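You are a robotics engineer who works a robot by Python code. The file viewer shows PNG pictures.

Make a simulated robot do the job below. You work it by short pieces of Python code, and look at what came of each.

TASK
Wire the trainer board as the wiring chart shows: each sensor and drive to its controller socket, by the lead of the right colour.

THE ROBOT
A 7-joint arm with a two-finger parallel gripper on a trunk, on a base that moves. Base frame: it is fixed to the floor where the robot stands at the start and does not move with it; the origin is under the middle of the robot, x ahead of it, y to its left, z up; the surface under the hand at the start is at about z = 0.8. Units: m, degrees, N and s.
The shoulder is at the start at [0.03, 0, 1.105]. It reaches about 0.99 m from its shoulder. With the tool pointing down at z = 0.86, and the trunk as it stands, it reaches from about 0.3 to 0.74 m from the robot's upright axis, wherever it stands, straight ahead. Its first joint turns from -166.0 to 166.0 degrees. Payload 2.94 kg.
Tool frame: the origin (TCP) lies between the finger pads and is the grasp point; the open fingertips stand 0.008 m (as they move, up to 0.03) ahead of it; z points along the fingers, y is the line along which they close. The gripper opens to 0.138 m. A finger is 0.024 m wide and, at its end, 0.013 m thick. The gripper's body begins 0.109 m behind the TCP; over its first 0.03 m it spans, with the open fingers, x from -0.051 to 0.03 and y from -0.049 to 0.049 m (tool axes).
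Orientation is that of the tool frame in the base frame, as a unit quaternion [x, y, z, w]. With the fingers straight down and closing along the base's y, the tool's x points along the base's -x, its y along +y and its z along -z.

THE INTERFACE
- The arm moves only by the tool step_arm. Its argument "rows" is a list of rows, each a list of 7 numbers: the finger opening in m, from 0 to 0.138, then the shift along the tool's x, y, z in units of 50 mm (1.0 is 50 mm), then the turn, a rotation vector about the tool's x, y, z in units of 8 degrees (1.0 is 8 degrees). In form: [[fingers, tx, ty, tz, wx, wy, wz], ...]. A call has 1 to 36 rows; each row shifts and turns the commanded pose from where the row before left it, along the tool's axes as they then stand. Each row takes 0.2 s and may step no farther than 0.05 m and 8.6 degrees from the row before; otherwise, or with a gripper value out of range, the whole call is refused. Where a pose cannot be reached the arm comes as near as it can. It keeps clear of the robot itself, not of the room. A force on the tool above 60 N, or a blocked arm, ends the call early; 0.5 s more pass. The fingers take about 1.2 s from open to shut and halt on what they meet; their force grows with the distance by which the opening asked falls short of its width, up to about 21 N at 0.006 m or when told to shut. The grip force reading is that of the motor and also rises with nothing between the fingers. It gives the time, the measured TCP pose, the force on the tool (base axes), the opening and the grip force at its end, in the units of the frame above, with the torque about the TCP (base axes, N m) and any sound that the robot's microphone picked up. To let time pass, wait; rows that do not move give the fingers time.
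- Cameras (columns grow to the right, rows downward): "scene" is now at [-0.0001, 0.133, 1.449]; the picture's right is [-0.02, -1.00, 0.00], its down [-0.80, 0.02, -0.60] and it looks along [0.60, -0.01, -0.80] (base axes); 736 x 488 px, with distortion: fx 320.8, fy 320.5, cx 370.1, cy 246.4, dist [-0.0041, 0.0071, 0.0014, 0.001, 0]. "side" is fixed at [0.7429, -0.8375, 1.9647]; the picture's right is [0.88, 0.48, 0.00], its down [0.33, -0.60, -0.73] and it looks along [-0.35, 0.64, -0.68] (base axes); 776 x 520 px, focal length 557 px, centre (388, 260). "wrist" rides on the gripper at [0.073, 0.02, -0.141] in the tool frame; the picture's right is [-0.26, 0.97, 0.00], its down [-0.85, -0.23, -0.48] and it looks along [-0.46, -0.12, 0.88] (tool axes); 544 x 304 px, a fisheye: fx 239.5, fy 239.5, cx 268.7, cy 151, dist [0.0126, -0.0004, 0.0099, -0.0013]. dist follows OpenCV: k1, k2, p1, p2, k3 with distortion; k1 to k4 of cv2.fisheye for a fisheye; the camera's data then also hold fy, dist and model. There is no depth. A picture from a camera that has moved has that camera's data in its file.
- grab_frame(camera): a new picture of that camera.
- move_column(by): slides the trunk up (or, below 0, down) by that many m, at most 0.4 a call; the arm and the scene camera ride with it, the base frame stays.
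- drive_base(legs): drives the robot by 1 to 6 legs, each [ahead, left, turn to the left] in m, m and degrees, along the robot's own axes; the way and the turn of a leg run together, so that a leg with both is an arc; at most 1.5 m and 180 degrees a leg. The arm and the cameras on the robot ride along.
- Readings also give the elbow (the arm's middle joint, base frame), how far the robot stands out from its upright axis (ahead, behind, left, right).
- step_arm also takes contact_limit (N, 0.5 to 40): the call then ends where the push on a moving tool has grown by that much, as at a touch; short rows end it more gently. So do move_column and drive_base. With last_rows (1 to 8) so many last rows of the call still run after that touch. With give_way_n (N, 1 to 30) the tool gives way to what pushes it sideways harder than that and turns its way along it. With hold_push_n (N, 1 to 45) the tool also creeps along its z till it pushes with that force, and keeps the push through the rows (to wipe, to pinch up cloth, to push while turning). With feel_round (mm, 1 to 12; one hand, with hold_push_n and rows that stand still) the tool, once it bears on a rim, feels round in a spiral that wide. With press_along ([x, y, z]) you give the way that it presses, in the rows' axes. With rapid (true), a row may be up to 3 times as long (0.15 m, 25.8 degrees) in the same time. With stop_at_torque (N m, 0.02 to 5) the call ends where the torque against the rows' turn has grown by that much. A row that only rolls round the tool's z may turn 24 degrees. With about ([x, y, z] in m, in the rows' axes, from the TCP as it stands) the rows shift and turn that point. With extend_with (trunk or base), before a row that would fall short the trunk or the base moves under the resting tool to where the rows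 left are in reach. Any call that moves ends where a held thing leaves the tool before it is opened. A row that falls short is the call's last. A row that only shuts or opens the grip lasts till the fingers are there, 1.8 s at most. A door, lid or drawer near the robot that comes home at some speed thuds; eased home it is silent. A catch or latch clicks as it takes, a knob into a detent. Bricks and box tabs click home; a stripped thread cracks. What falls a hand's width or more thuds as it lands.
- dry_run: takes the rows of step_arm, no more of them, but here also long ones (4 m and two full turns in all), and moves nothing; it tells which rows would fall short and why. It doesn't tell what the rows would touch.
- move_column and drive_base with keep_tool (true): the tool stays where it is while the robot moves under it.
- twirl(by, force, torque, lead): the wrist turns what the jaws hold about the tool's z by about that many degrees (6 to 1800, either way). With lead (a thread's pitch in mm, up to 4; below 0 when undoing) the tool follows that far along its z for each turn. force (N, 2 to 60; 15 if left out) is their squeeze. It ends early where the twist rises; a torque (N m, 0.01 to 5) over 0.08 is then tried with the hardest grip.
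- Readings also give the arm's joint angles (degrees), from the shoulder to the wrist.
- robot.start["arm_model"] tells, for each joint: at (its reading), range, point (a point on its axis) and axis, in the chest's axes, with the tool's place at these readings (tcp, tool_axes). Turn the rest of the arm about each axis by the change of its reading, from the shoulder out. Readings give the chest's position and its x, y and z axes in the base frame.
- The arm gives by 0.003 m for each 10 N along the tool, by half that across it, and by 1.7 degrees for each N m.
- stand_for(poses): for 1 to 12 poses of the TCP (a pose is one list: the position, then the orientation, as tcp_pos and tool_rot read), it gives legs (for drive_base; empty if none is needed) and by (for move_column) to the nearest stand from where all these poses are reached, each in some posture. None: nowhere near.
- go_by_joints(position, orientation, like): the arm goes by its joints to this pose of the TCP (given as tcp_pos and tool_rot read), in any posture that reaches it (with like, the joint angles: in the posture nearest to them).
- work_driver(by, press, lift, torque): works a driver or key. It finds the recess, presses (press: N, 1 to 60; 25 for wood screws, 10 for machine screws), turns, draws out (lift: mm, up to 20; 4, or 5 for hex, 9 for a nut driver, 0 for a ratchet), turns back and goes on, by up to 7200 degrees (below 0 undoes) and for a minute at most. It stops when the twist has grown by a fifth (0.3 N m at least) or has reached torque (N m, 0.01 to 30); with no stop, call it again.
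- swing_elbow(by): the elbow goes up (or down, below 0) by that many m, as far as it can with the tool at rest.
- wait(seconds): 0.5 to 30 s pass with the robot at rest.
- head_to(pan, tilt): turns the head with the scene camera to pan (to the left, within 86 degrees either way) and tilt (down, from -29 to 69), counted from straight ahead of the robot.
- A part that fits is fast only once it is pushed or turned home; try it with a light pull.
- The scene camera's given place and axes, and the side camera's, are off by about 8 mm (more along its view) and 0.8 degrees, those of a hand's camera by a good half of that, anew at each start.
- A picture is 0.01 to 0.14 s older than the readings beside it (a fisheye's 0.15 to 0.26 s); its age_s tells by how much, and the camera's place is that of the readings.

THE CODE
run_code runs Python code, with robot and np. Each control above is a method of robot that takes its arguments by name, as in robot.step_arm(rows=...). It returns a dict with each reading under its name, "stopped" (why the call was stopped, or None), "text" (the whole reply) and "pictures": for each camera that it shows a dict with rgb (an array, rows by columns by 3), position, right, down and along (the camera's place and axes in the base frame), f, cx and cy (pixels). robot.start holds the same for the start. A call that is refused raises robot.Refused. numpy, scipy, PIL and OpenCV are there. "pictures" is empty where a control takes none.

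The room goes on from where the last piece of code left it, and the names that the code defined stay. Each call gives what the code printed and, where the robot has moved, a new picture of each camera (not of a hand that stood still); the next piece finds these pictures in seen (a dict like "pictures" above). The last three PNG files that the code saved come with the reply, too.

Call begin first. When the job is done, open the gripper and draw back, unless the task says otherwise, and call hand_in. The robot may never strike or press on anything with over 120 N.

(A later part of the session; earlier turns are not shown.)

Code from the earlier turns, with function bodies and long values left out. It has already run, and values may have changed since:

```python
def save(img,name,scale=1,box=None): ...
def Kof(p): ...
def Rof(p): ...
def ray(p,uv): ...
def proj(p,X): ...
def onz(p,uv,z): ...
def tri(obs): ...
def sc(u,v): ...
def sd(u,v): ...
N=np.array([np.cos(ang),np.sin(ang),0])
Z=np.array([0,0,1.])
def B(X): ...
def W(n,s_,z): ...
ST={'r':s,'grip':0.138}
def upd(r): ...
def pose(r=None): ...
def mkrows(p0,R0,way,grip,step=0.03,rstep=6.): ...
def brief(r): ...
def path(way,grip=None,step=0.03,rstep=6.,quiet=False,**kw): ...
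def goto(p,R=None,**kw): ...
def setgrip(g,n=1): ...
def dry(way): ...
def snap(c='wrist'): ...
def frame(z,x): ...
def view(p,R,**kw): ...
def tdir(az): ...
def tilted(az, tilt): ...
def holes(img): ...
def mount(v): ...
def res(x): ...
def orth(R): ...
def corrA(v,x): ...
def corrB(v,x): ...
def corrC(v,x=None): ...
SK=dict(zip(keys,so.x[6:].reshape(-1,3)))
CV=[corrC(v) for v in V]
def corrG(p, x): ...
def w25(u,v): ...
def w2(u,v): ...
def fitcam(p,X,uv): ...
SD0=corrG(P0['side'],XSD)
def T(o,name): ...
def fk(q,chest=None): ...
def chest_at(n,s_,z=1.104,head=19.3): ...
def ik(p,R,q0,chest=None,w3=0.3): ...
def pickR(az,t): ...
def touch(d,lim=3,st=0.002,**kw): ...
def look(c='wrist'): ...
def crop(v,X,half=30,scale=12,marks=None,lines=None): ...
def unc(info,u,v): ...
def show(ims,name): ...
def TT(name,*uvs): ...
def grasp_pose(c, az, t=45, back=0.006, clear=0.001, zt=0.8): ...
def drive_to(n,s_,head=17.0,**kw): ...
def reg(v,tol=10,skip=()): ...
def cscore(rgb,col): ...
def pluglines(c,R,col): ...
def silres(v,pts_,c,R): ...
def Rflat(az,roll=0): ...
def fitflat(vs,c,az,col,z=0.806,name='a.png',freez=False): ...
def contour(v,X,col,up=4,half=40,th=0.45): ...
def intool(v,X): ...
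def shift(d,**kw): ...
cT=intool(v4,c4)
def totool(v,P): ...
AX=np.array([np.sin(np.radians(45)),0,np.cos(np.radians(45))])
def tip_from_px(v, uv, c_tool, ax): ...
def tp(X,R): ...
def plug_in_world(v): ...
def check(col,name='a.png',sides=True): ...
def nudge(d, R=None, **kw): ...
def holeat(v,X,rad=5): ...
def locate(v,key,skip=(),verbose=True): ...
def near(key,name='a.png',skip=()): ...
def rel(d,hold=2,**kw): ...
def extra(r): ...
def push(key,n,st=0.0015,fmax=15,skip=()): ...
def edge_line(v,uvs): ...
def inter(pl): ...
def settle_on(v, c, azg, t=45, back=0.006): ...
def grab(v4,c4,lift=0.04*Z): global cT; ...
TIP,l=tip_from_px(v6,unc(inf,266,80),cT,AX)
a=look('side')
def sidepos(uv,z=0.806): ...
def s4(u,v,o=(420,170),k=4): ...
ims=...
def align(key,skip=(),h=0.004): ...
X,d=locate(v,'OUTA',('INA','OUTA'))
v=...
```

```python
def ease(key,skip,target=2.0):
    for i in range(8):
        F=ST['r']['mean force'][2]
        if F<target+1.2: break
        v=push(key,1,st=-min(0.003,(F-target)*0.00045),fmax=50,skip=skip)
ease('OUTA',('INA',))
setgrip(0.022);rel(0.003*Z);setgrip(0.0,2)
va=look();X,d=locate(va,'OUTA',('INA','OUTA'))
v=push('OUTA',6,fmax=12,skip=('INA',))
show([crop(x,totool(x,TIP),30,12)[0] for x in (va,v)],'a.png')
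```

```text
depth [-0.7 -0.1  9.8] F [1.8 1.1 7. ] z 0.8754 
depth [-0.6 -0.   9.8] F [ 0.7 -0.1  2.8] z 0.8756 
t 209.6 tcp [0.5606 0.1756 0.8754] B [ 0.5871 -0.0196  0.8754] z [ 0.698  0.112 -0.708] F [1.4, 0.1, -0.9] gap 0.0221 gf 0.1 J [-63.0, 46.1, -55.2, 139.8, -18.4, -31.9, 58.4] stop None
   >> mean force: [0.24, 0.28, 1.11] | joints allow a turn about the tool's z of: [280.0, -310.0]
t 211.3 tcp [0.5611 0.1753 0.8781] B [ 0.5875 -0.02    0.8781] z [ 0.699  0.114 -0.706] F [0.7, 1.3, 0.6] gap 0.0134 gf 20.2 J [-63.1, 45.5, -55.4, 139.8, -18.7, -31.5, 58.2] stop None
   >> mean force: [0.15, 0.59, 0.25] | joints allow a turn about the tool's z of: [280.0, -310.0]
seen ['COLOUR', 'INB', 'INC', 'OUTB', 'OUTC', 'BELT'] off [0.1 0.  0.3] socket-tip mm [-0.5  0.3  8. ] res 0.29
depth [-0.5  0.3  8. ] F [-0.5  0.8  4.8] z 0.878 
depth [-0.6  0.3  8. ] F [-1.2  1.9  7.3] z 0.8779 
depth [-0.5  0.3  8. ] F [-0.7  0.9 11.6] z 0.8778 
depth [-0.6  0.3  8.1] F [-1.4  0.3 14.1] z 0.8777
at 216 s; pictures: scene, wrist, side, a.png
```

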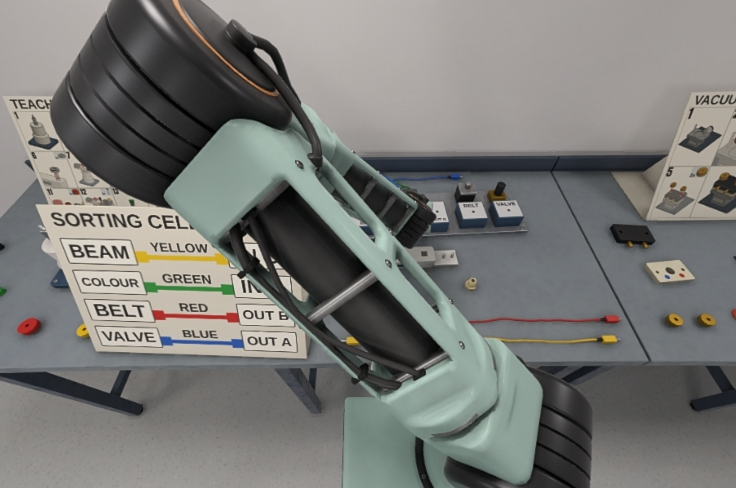

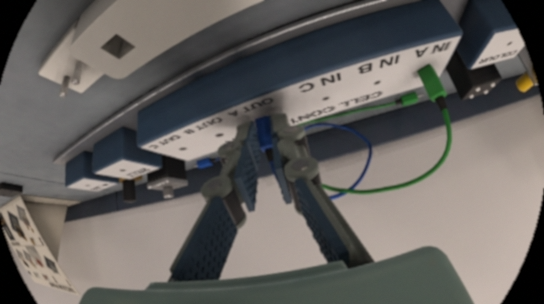

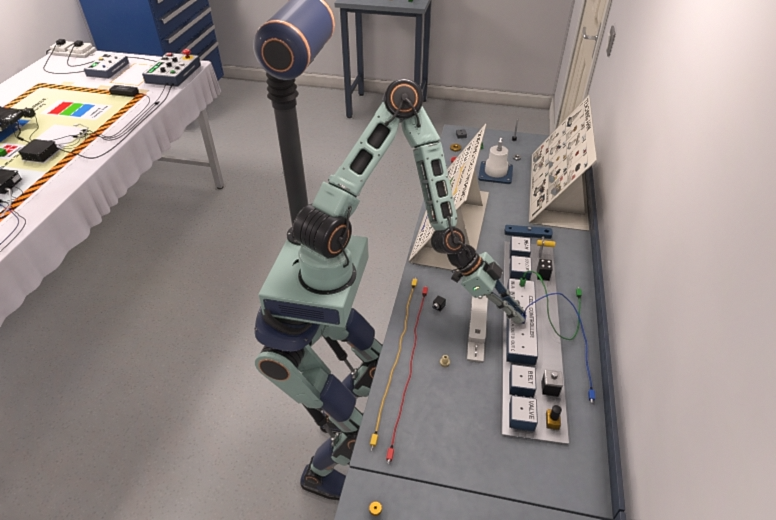

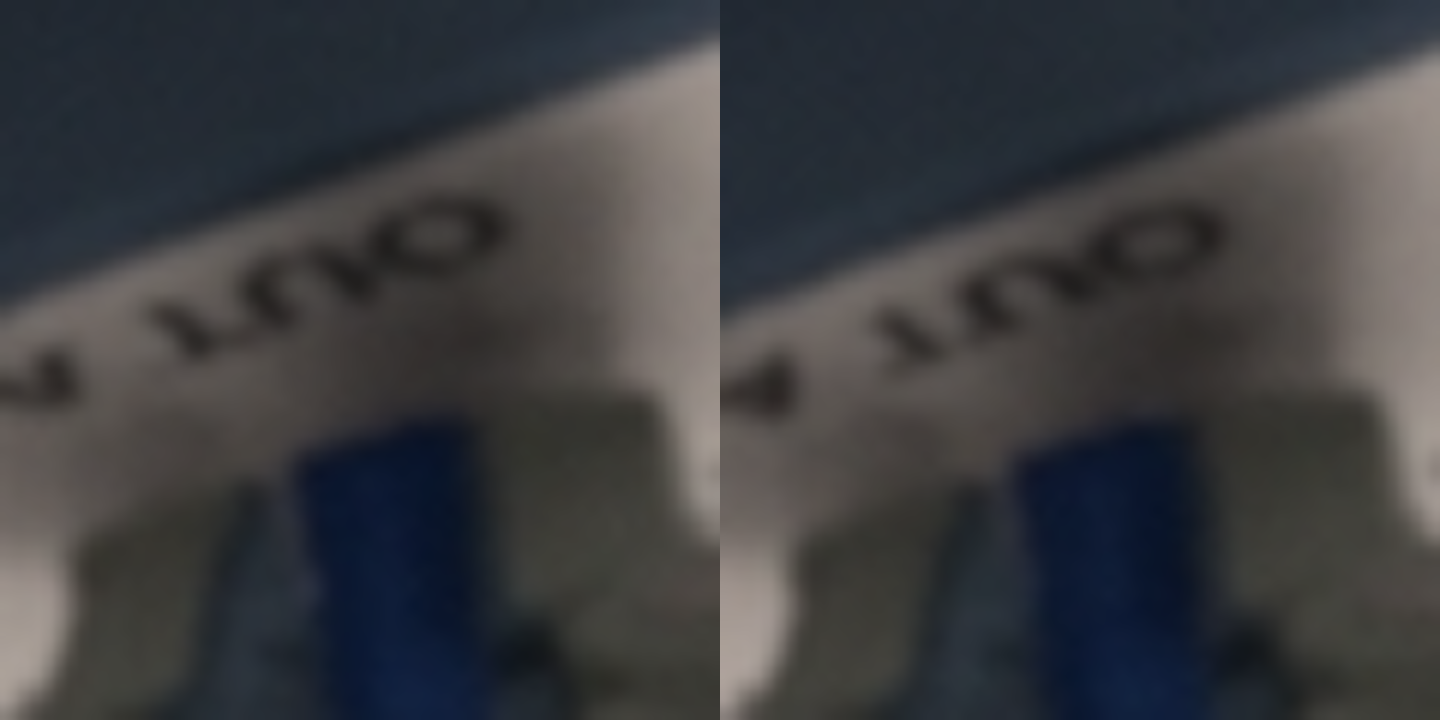

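```python
def finish(key,skip,back=0.04,up=0.10,gap=0.026):
    ease(key,skip,0.0)
    for i in range(3):
        if ST['r']['mean force'][2]<-1.5: break
        push(key,1,st=-0.0012,fmax=50,skip=skip)
    for i in range(4):
        if ST['r']['mean force'][2]>2: break
        push(key,1,st=0.0015,fmax=50,skip=skip)
    setgrip(gap)
    p,R=pose()
    r=goto(p-back*R[:,2]+0.005*Z,R,step=0.008)
    v=look();show([crop(v,SK[key]+0.013*Z,40,10)[0]],'a.png')
    if up:
        p,R=pose();r=goto(p+up*Z,R,step=0.02)
    return v
v=finish('OUTA',('INA',))
a=look('side');save(a['rgb'],'b.png',5,(470,210,640,440))
```

```text
depth [-0.6  0.3  8.1] F [0.1 0.4 7.8] z 0.8778 
depth [-0.5  0.3  8.1] F [ 2.9 -1.  -0.2] z 0.8777 
depth [-0.5  0.3  8. ] F [ 3.2 -0.6  0.2] z 0.8777 
depth [-0.5  0.3  8.1] F [ 0.7 -0.3 -3. ] z 0.8779 
depth [-0.4  0.3  8. ] F [-1.4  0.1 -0. ] z 0.8779 
depth [-0.5  0.3  8. ] F [-1.  -2.   0.5] z 0.8778 
depth [-0.6  0.3  8. ] F [-0.6 -0.6  2.2] z 0.8777 
t 224.7 tcp [0.5604 0.1758 0.8754] B [ 0.587  -0.0193  0.8754] z [ 0.699  0.112 -0.707] F [-0.1, 0.9, -0.7] gap 0.0258 gf 0.0 J [-63.7, 46.5, -55.8, 139.8, -18.8, -31.9, 59.3] stop None
   >> mean force: [-0.07, -0.1, 0.57] | joints allow a turn about the tool's z of: [280.0, -310.0]
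t 226.4 tcp [0.5329 0.17   0.9094] B [ 0.5591 -0.0157  0.9094] z [ 0.697  0.112 -0.708] F [0.2, 1.0, 0.1] gap 0.0258 gf 0.2 J [-71.3, 38.6, -61.9, 144.9, -18.8, -27.8, 55.9] stop None
   >> joints allow a turn about the tool's z of: [280.0, -310.0]
t 228.8 tcp [0.5306 0.1714 1.0107] B [ 0.5574 -0.0136  1.0107] z [ 0.698  0.112 -0.708] F [0.0, 0.6, -0.7] gap 0.0258 gf 0.1 J [-96.9, 17.6, -88.2, 142.0, -12.4, -5.4, 36.4] stop None
   >> joints allow a turn about the tool's z of: [120.0, -10.0]
at 229 s; pictures: scene, wrist, side, a.png, b.png
```

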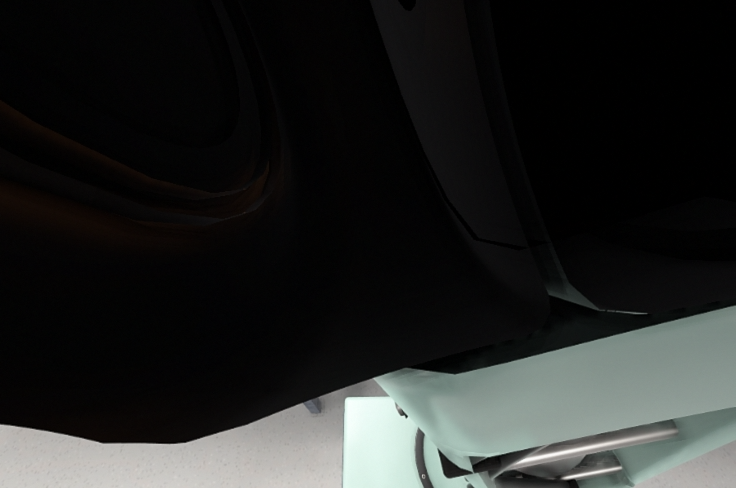

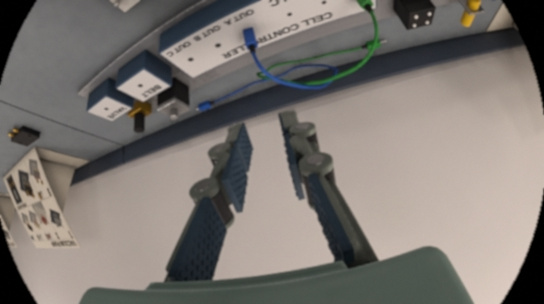

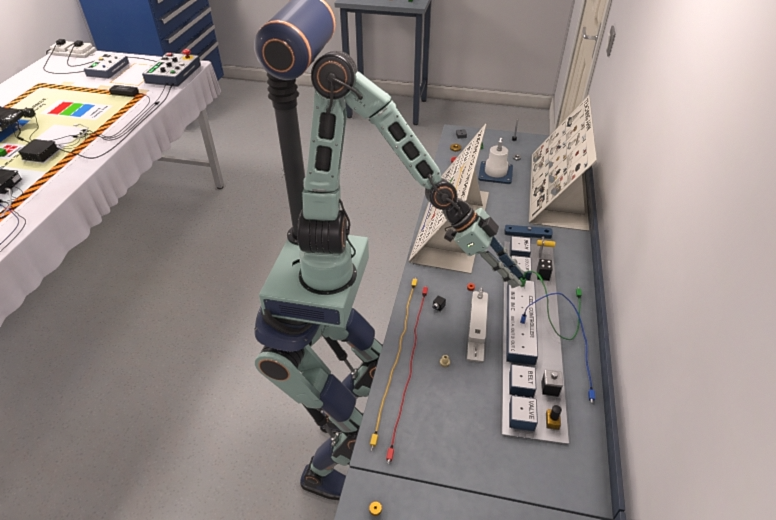

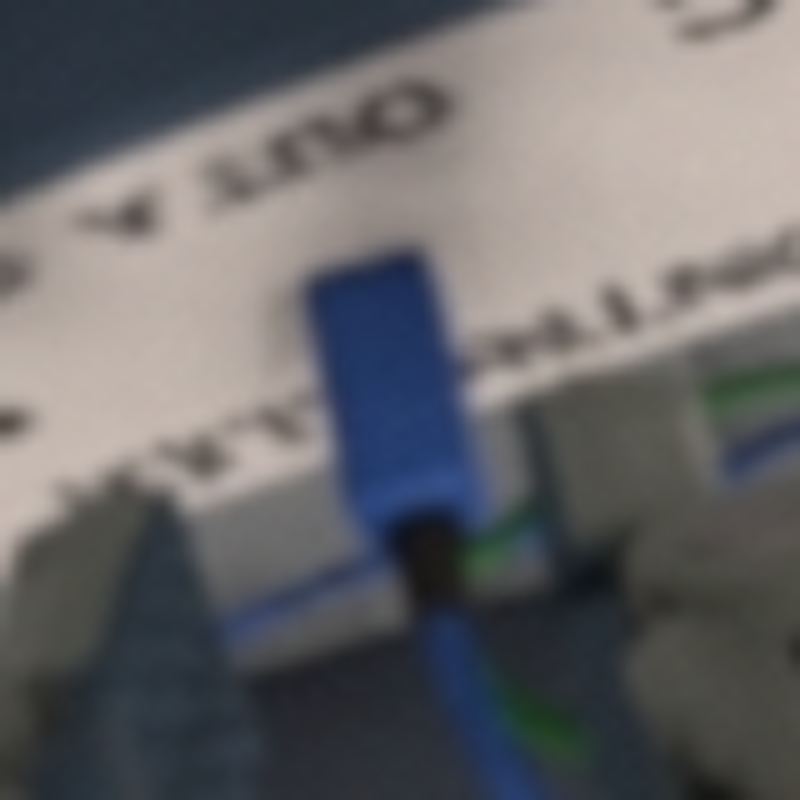

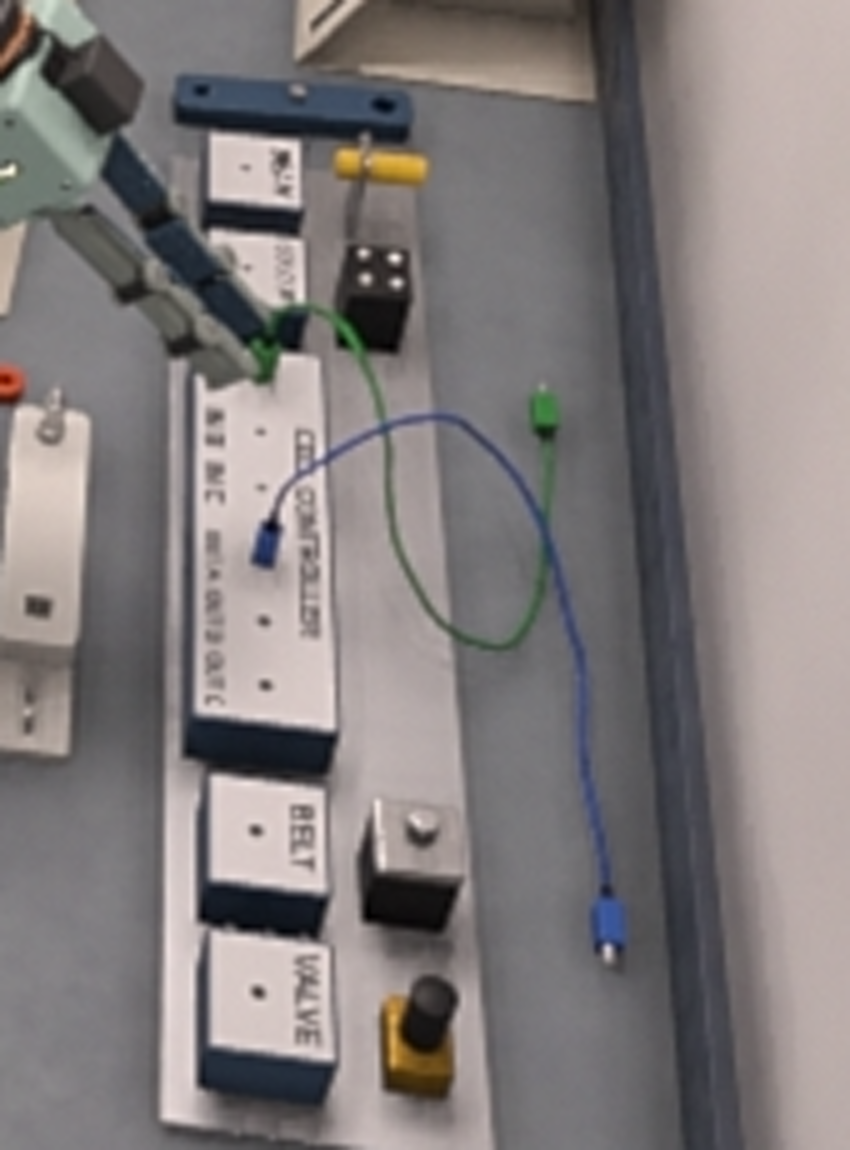

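```python
print(B(ST['r']['elbow']),ST['r']['force'])
r=path([(W(0.60,-0.06,1.04),tilted(-10,25)),(W(0.62,-0.15,1.05),tilted(10,0))],step=0.015,rstep=3);print(B(r['elbow']))
r=upd(robot.swing_elbow(by=0.05));brief(r);print(B(r['elbow']))
r=drive_to(0.095,-0.06)
r=path([(W(0.68,-0.2,1.03),tilted(90,0)),(W(0.72,-0.19,0.98),pickR(-85,30))],step=0.02,rstep=4);print(B(r['elbow']))
v1=look();reg(v1,skip=('INA','OUTA'))
c,az=fitflat([v1],W(0.78,-0.2,0.806),-88,'b')
```

```text
[0.1231 0.0695 1.4495] [0.6, 0.0, 0.1]
t 233.3 tcp [0.635  0.0626 1.0484] B [ 0.62   -0.1508  1.0484] z [-0.003  0.003 -1.   ] F [-0.9, 1.0, 0.8] gap 0.0258 gf 0.1 J [-15.9, 31.8, -37.8, 82.8, 20.0, 72.4, -36.2] stop None
   >> joints allow a turn about the tool's z of: [230.0, -150.0]
[ 0.3081 -0.0152  1.396 ]
t 234.1 tcp [0.6354 0.0624 1.0481] B [ 0.6203 -0.1511  1.0481] z [-0.003  0.003 -1.   ] F [-0.6, 0.0, -0.6] gap 0.0258 gf 0.0 J [-9.0, 29.5, -27.0, 82.9, 13.9, 71.0, -31.9] stop None
   >> out of reach, approached as far as the arm can: row 1
[ 0.3018 -0.0325  1.4064]
t 235.1 tcp [0.671  0.0552 1.0488] B [ 0.6515 -0.1697  1.0488] z [-0.002  0.006 -1.   ] F [-0.1, -0.2, -0.5] gap 0.0258 gf 0.0 J [-9.1, 29.6, -27.1, 82.9, 14.0, 70.9, -31.9] stop None
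base [ 0.0995 -0.0555  0.    ] 17.5 [0.612, 0.283, 0.283, 0.283]
t 241.3 tcp [0.7414 0.0593 0.9809] B [ 0.7193 -0.1891  0.9809] z [ 0.208 -0.461 -0.863] F [-0.1, 0.9, -0.1] gap 0.0258 gf 0.1 J [-16.2, 42.0, -20.9, 79.2, -19.1, 58.6, -86.8] stop None
   >> joints allow a turn about the tool's z of: [300.0, -100.0]
[ 0.3868 -0.0102  1.3529]
BELT px [-0.6  0.9] area 36.0 mm [1. 1. 0.]
VALVE px [-0.6  0.9] area 30.0 mm [1.1 1.1 0. ]
plug [ 0.7659 -0.1801  0.806 ] az -119.0 off 17.71 rms 10.59
at 242 s; pictures: scene, wrist, side, a.png
```

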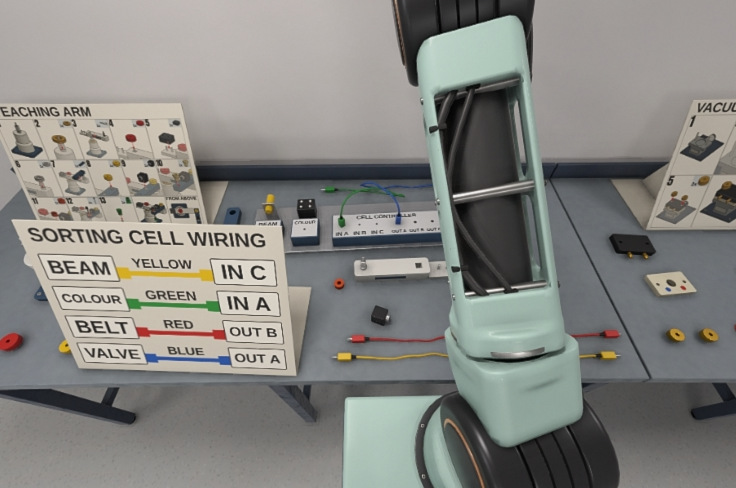

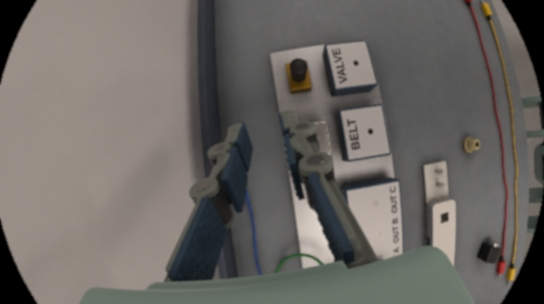

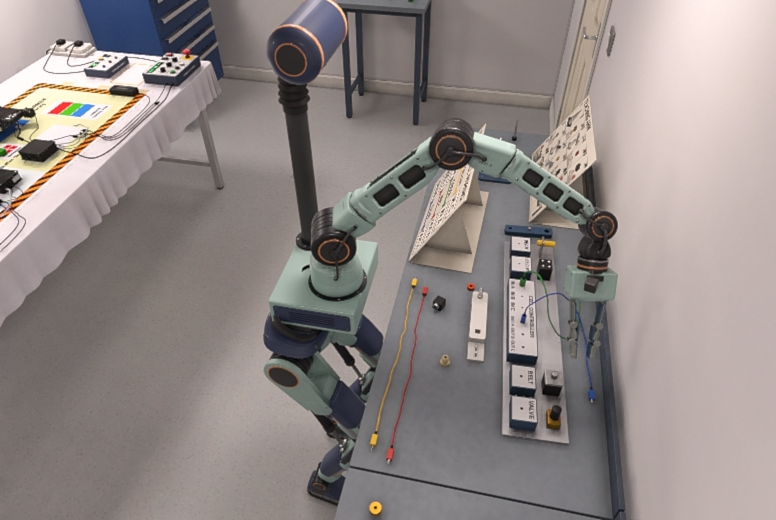

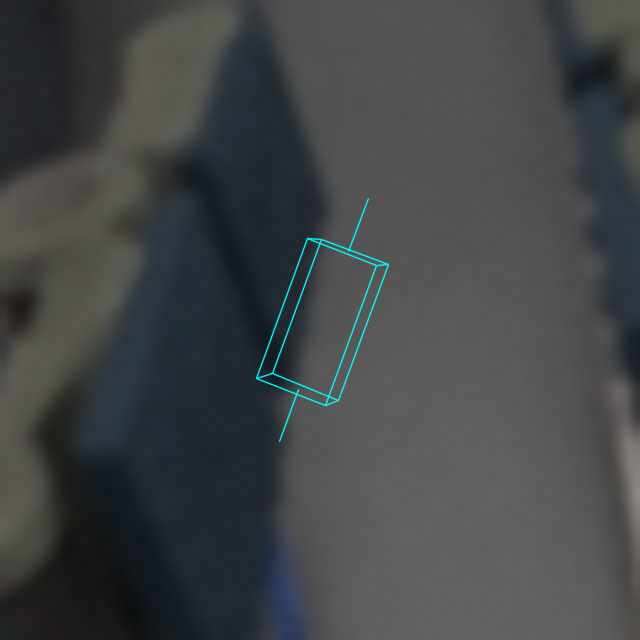

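```python
a=look('side')
c=onz(SD0,s4(608,921,(470,210),5),0.806);t1=onz(SD0,s4(610,958,(470,210),5),0.806);t0=onz(SD0,s4(606,885,(470,210),5),0.806)
print(B(c),np.degrees(np.arctan2(*B(t1-t0)[1::-1])))
setgrip(0.021)
p,R=grasp_pose(c,-83,45)
r=goto(p+0.10*Z-0.025*N,R,step=0.015)
r=goto(p+0.055*Z-0.004*N,R,step=0.01,contact_limit=3);print(B(r['elbow']))
v2=look();reg(v2,skip=('INA','OUTA'))
c2,az2=fitflat([v2],c,-88,'b')
a=look('side');save(a['rgb'],'b.png',6,(520,270,650,440))
```

```text
[ 0.78   -0.1954  0.806 ] -93.14800855755
t 242.9 tcp [0.7413 0.0592 0.9804] B [ 0.7192 -0.1891  0.9804] z [ 0.205 -0.459 -0.864] F [0.1, -0.6, 0.6] gap 0.0213 gf 0.0 J [-16.1, 42.0, -20.9, 79.2, -19.1, 58.6, -86.9] stop None
   >> mean force: [0.05, 0.51, 0.16] | joints allow a turn about the tool's z of: [300.0, -100.0]
t 244.4 tcp [0.7721 0.0807 0.9294] B [ 0.7554 -0.179   0.9294] z [ 0.308 -0.635 -0.708] F [0.5, 0.0, -0.6] gap 0.0213 gf 0.2 J [-24.3, 55.3, -26.6, 73.4, -28.0, 57.4, -74.7] stop None
   >> joints allow a turn about the tool's z of: [290.0, -110.0]
t 246.7 tcp [0.787  0.0882 0.8855] B [ 0.7719 -0.1769  0.8855] z [ 0.317 -0.632 -0.707] F [-0.2, 0.4, 0.4] gap 0.0213 gf 0.0 J [-23.0, 61.4, -25.6, 68.8, -27.6, 56.0, -72.9] stop None
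   >> joints allow a turn about the tool's z of: [290.0, -110.0]
[0.4419 0.0419 1.2505]
OUTB px [0. 2.] area 54.0 mm [0.  1.8 0. ]
OUTC px [0.1 1.5] area 57.0 mm [0.  1.3 0. ]
BELT px [-0.3  1.1] area 45.0 mm [0.7 1.1 0. ]
VALVE px [-0.3  0.8] area 31.0 mm [0.8 1.1 0. ]
plug [ 0.7801 -0.1975  0.806 ] az -93.5 off 0.20 rms 0.51
at 248 s; pictures: scene, wrist, side, a.png, b.png
```

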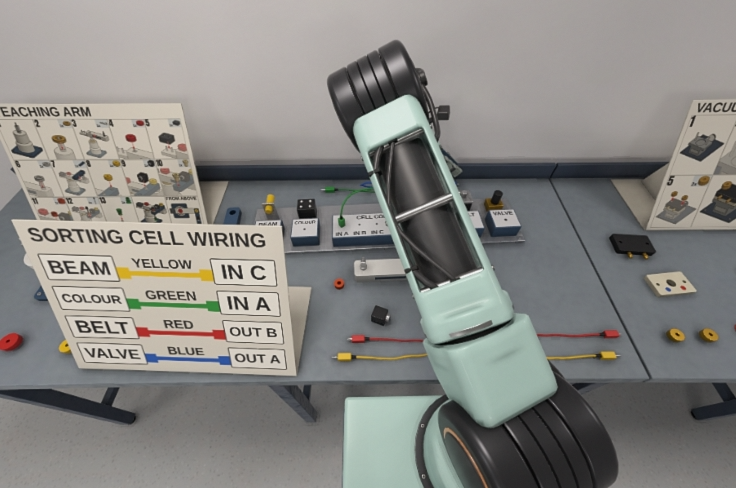

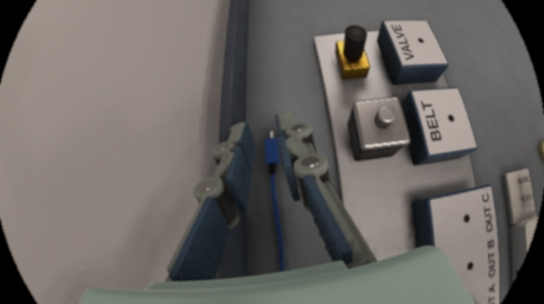

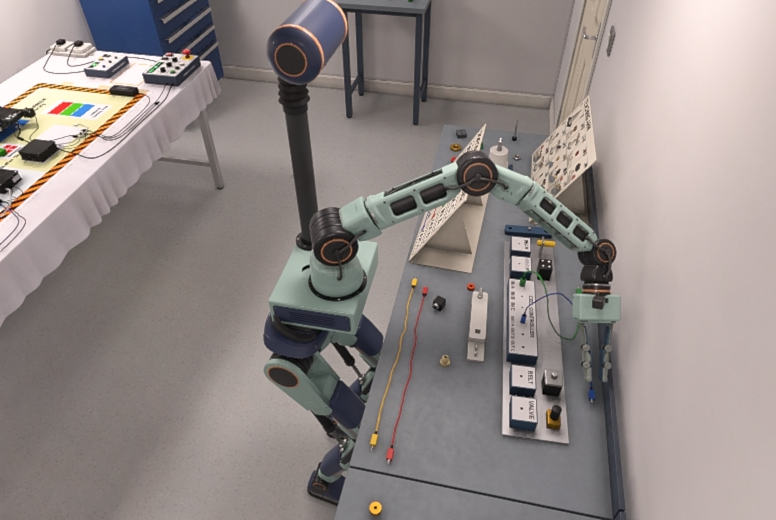

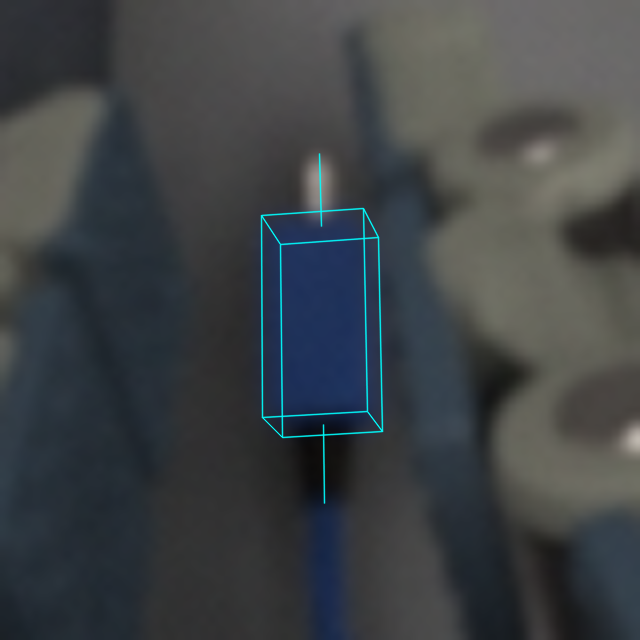

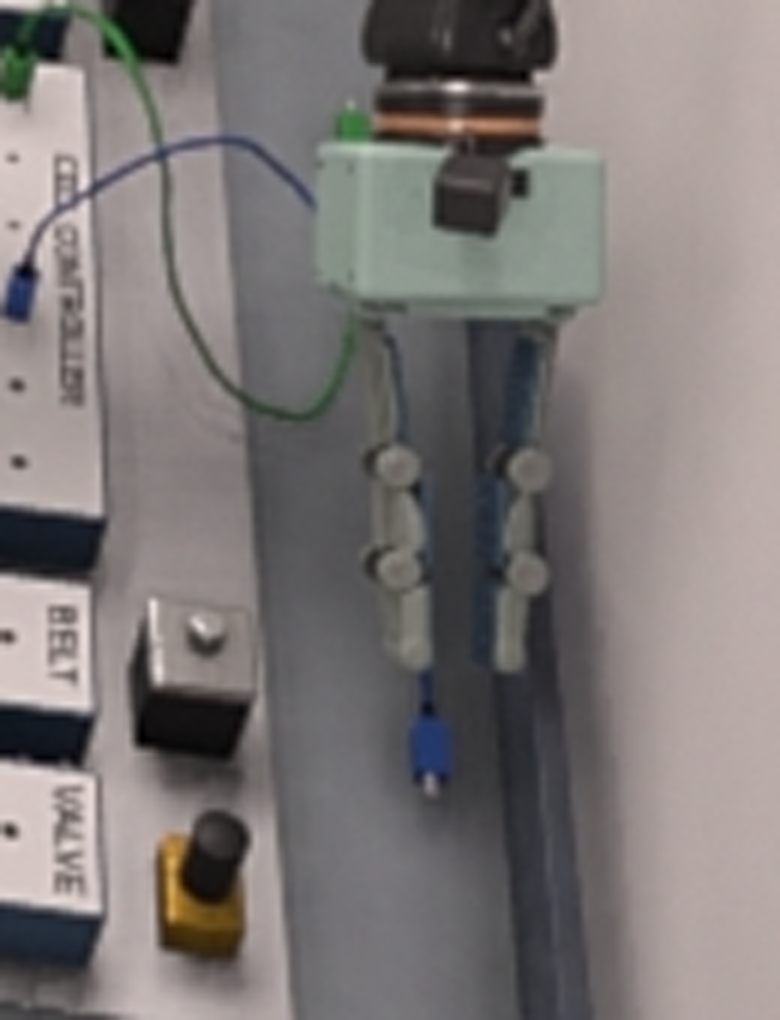

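```python
p,R=grasp_pose(c2,-86.5,45,0.0068)
r=goto(p+0.014*Z,R,step=0.006,contact_limit=3);v3=look()
c3,az3=fitflat([v3],c2,az2,'b',name='a.png');print('in tool',intool(v3,c3))
if not r['stopped'] and np.linalg.norm(c3-c2)<0.003:
    v4=settle_on(v3,c3,-86.5,back=0.0068)
    c4,az4=fitflat([v4],c3,az3,'b',name='b.png');print('in tool',intool(v4,c4),B(ST['r']['elbow']))
a=look('side');save(a['rgb'],'c.png',6,(520,270,650,440))
```

```text
t 249.8 tcp [0.7936 0.0892 0.8441] B [ 0.7785 -0.1781  0.8441] z [ 0.275 -0.653 -0.706] F [0.1, 0.7, 1.2] gap 0.0213 gf 0.1 J [-20.8, 68.8, -24.6, 60.5, -25.7, 59.6, -70.6] stop None
   >> joints allow a turn about the tool's z of: [280.0, -110.0]
plug [ 0.7796 -0.1964  0.806 ] az -92.9 off 0.28 rms 0.67
in tool [-0.0138  0.0003  0.0402]
t 251.3 tcp [0.7941 0.09   0.8325] B [ 0.7792 -0.1775  0.8325] z [ 0.276 -0.652 -0.706] F [-0.3, 0.6, 0.9] gap 0.0208 gf 0.0 J [-20.7, 69.9, -24.5, 60.2, -25.8, 59.0, -69.9] stop None
   >> joints allow a turn about the tool's z of: [280.0, -110.0]
t 253.3 tcp [0.7938 0.0899 0.8286] B [ 0.7789 -0.1775  0.8286] z [ 0.276 -0.653 -0.705] F [0.6, 0.1, 0.8] gap 0.0214 gf 0.0 J [-20.7, 70.3, -24.4, 59.9, -25.8, 58.9, -69.7] stop stopped in row 7: the force on the tool changed by as much as was asked; the commanded pose now lies on the row's line, as far along as the tool got
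   >> joints allow a turn about the tool's z of: [280.0, -110.0] | stopped in row 7: the force on the tool changed by as much as was asked; the commanded pose now lies on the row's line, as far along as the tool got
t 253.9 tcp [0.7946 0.0899 0.8301] B [ 0.7797 -0.1778  0.8301] z [ 0.276 -0.653 -0.705] F [-0.5, 0.6, 0.2] gap 0.0214 gf 0.0 J [-20.7, 70.2, -24.4, 60.0, -25.8, 58.9, -69.8] stop None
   >> mean force: [0.21, 0.26, 0.46] | joints allow a turn about the tool's z of: [280.0, -110.0]
plug [ 0.7806 -0.1973  0.806 ] az -93.1 off 0.44 rms 0.87
in tool [-0.0035  0.0004  0.0307] [0.4604 0.0371 1.197 ]
at 255 s; pictures: scene, wrist, side, a.png, b.png, c.png
```

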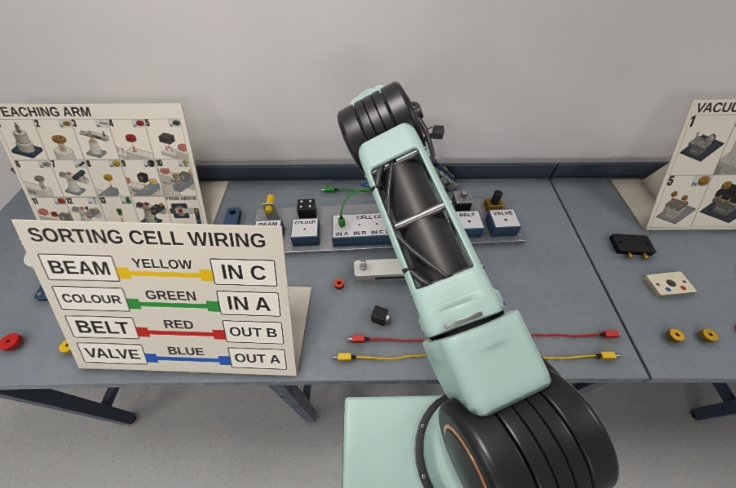

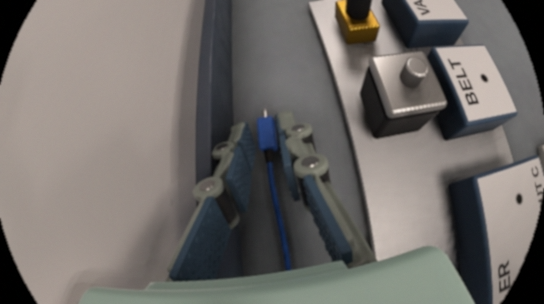

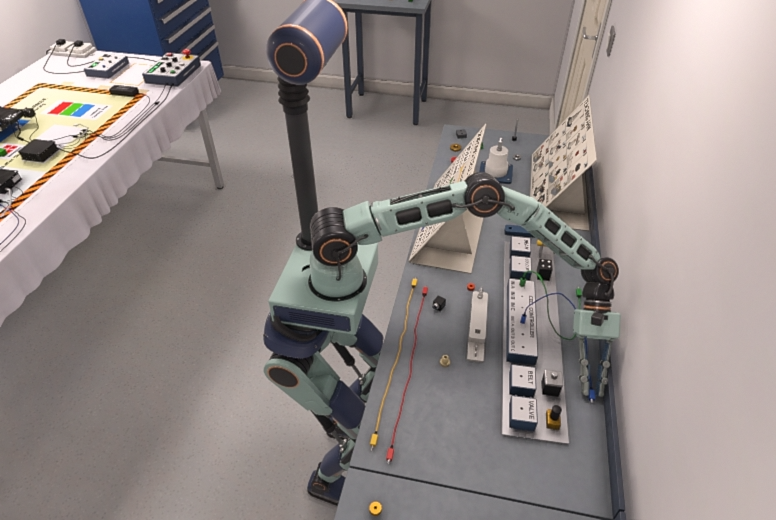

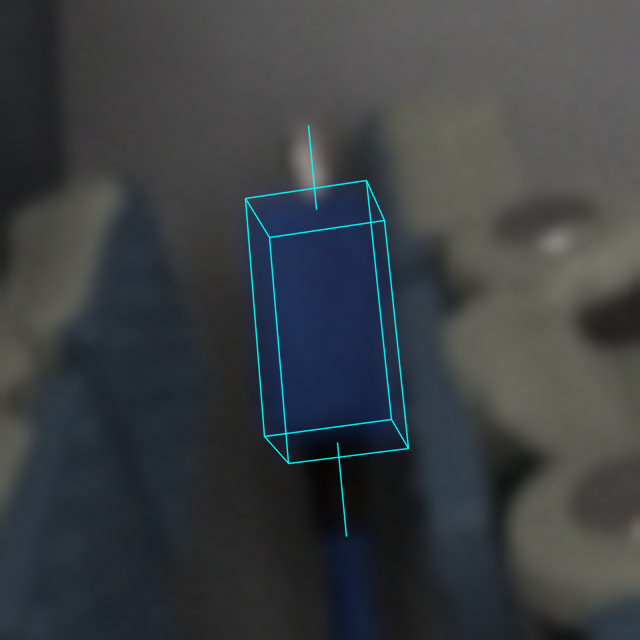

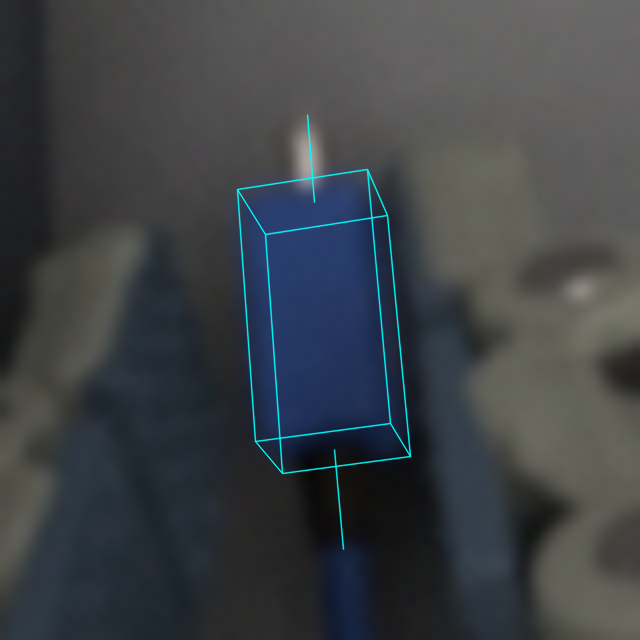

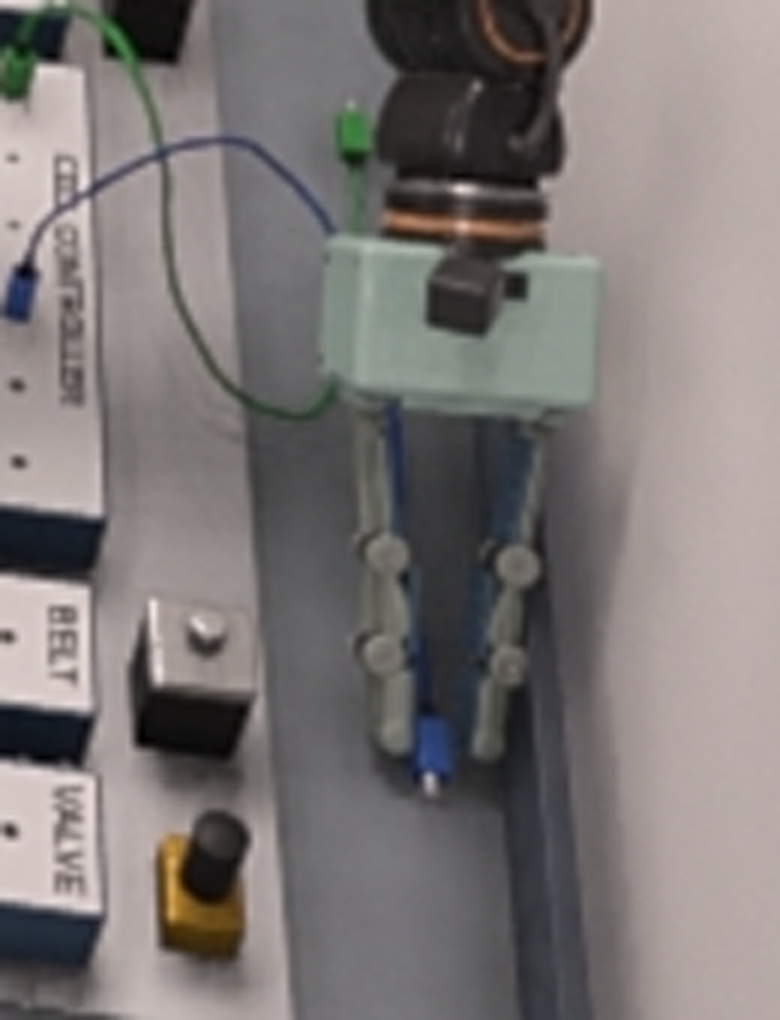

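```python
v6,inf=grab(v4,c4,0.04*Z-0.012*N)
```

```text
t 255.5 tcp [0.7947 0.0899 0.8302] B [ 0.7798 -0.1778  0.8302] z [ 0.275 -0.653 -0.706] F [-0.1, 0.1, 0.6] gap 0.0163 gf 0.1 J [-20.7, 70.2, -24.4, 60.0, -25.8, 58.9, -69.8] stop None
   >> mean force: [0.02, 0.02, -0.04] | joints allow a turn about the tool's z of: [280.0, -110.0]
t 256.3 tcp [0.7947 0.0898 0.8303] B [ 0.7797 -0.1779  0.8303] z [ 0.275 -0.653 -0.706] F [0.4, -0.2, 0.4] gap 0.0129 gf 20.8 J [-20.7, 70.2, -24.4, 60.0, -25.8, 59.0, -69.8] stop None
   >> mean force: [0.18, -0.1, 0.04] | joints allow a turn about the tool's z of: [280.0, -110.0]
t 258.4 tcp [0.7827 0.0852 0.8719] B [ 0.7669 -0.1783  0.8719] z [ 0.276 -0.653 -0.705] F [-0.7, -0.2, -0.1] gap 0.0129 gf 21.1 J [-22.0, 64.0, -25.0, 65.9, -26.6, 58.9, -70.7] stop None
   >> joints allow a turn about the tool's z of: [280.0, -110.0]
[-0.0038  0.      0.031 ] (235, 102, 10)
at 259 s; pictures: scene, wrist, side, a.png
```

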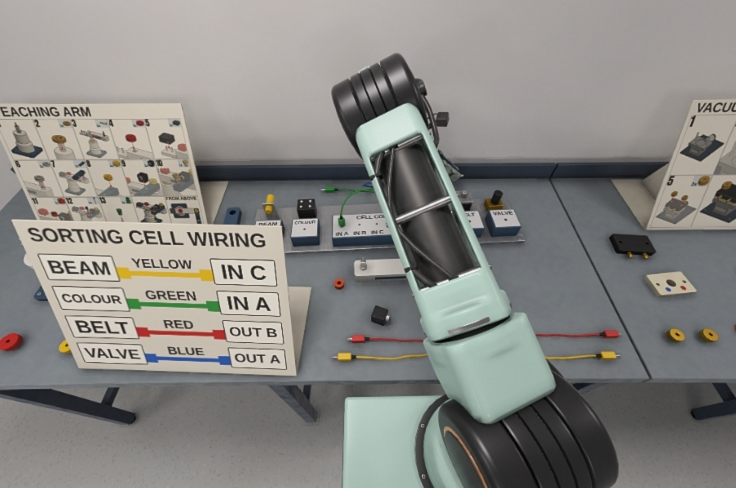

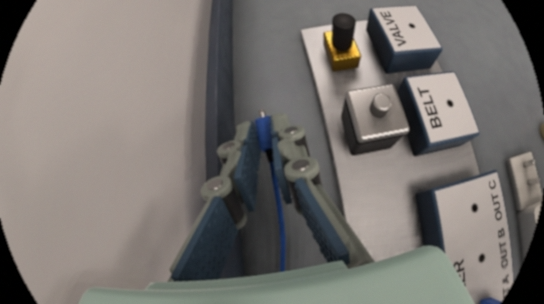

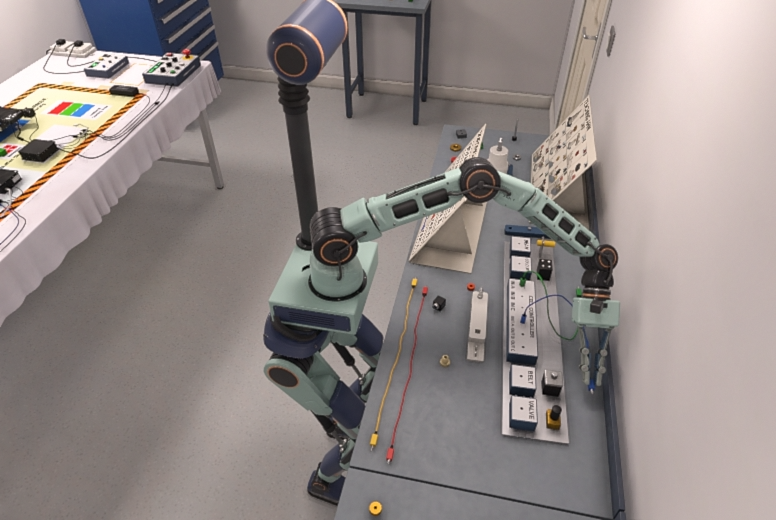

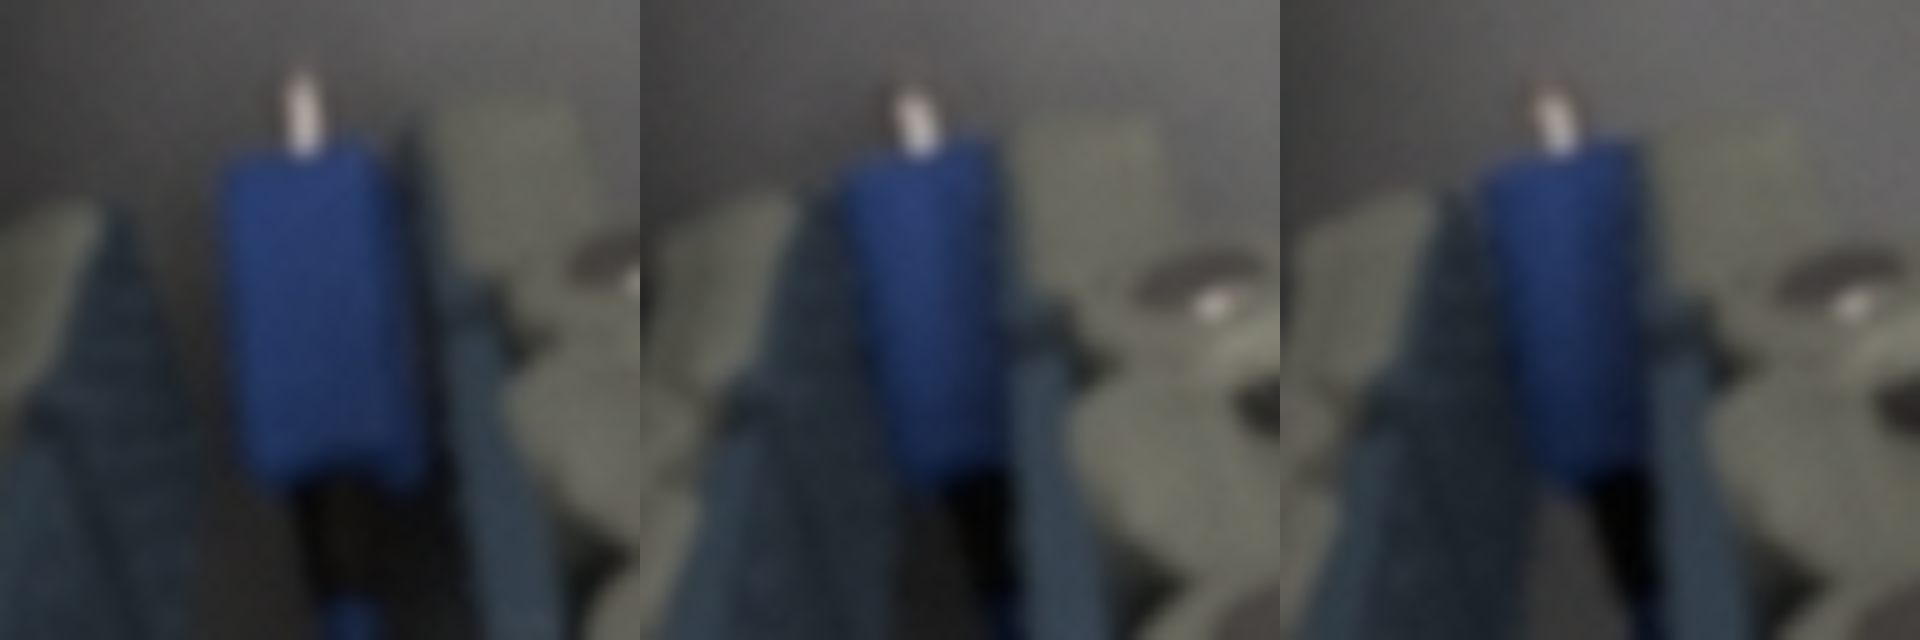

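```python
TIP,l=tip_from_px(v6,unc(inf,268,83),cT,AX);print(TIP,l)
way=[tp(W(0.75,-0.23,0.93),pickR(-87,40)),tp(W(0.71,-0.25,0.96),tilted(80,0)),tp(W(0.65,-0.28,0.94),tilted(35,35)),tp(W(0.61,-0.288,0.90),tilted(20,45)),tp(SK['VALVE']+0.02*Z,tilted(20,45))]
dry(way)
r=path(way,step=0.012,rstep=3);print(B(r['elbow']))
DONE=['INA','OUTA']
v,X,d=near('VALVE',skip=DONE)
a=look('side');save(a['rgb'],'b.png',4,(420,220,680,470))
```

```text
[ 0.0119 -0.0003  0.0466] 0.022072868988193127
every row is in reach
t 270.3 tcp [ 0.6495 -0.0863  0.9053] B [ 0.5845 -0.2961  0.9053] z [ 0.543  0.452 -0.708] F [0.2, 0.4, -1.0] gap 0.0129 gf 21.0 J [50.5, 32.2, 5.8, 120.8, 80.3, 38.9, -139.3] stop None
   >> joints allow a turn about the tool's z of: [310.0, -30.0]
[ 0.2658 -0.2357  1.3911]
seen ['OUTC', 'BELT', 'VALVE'] off [ 1.  -0.1 -0.1] socket-tip mm [ -0.5   0.3 -17.6] res 0.28
mean F [-0.24, 0.1, 0.19]
at 272 s; pictures: scene, wrist, side, a.png, b.png
```

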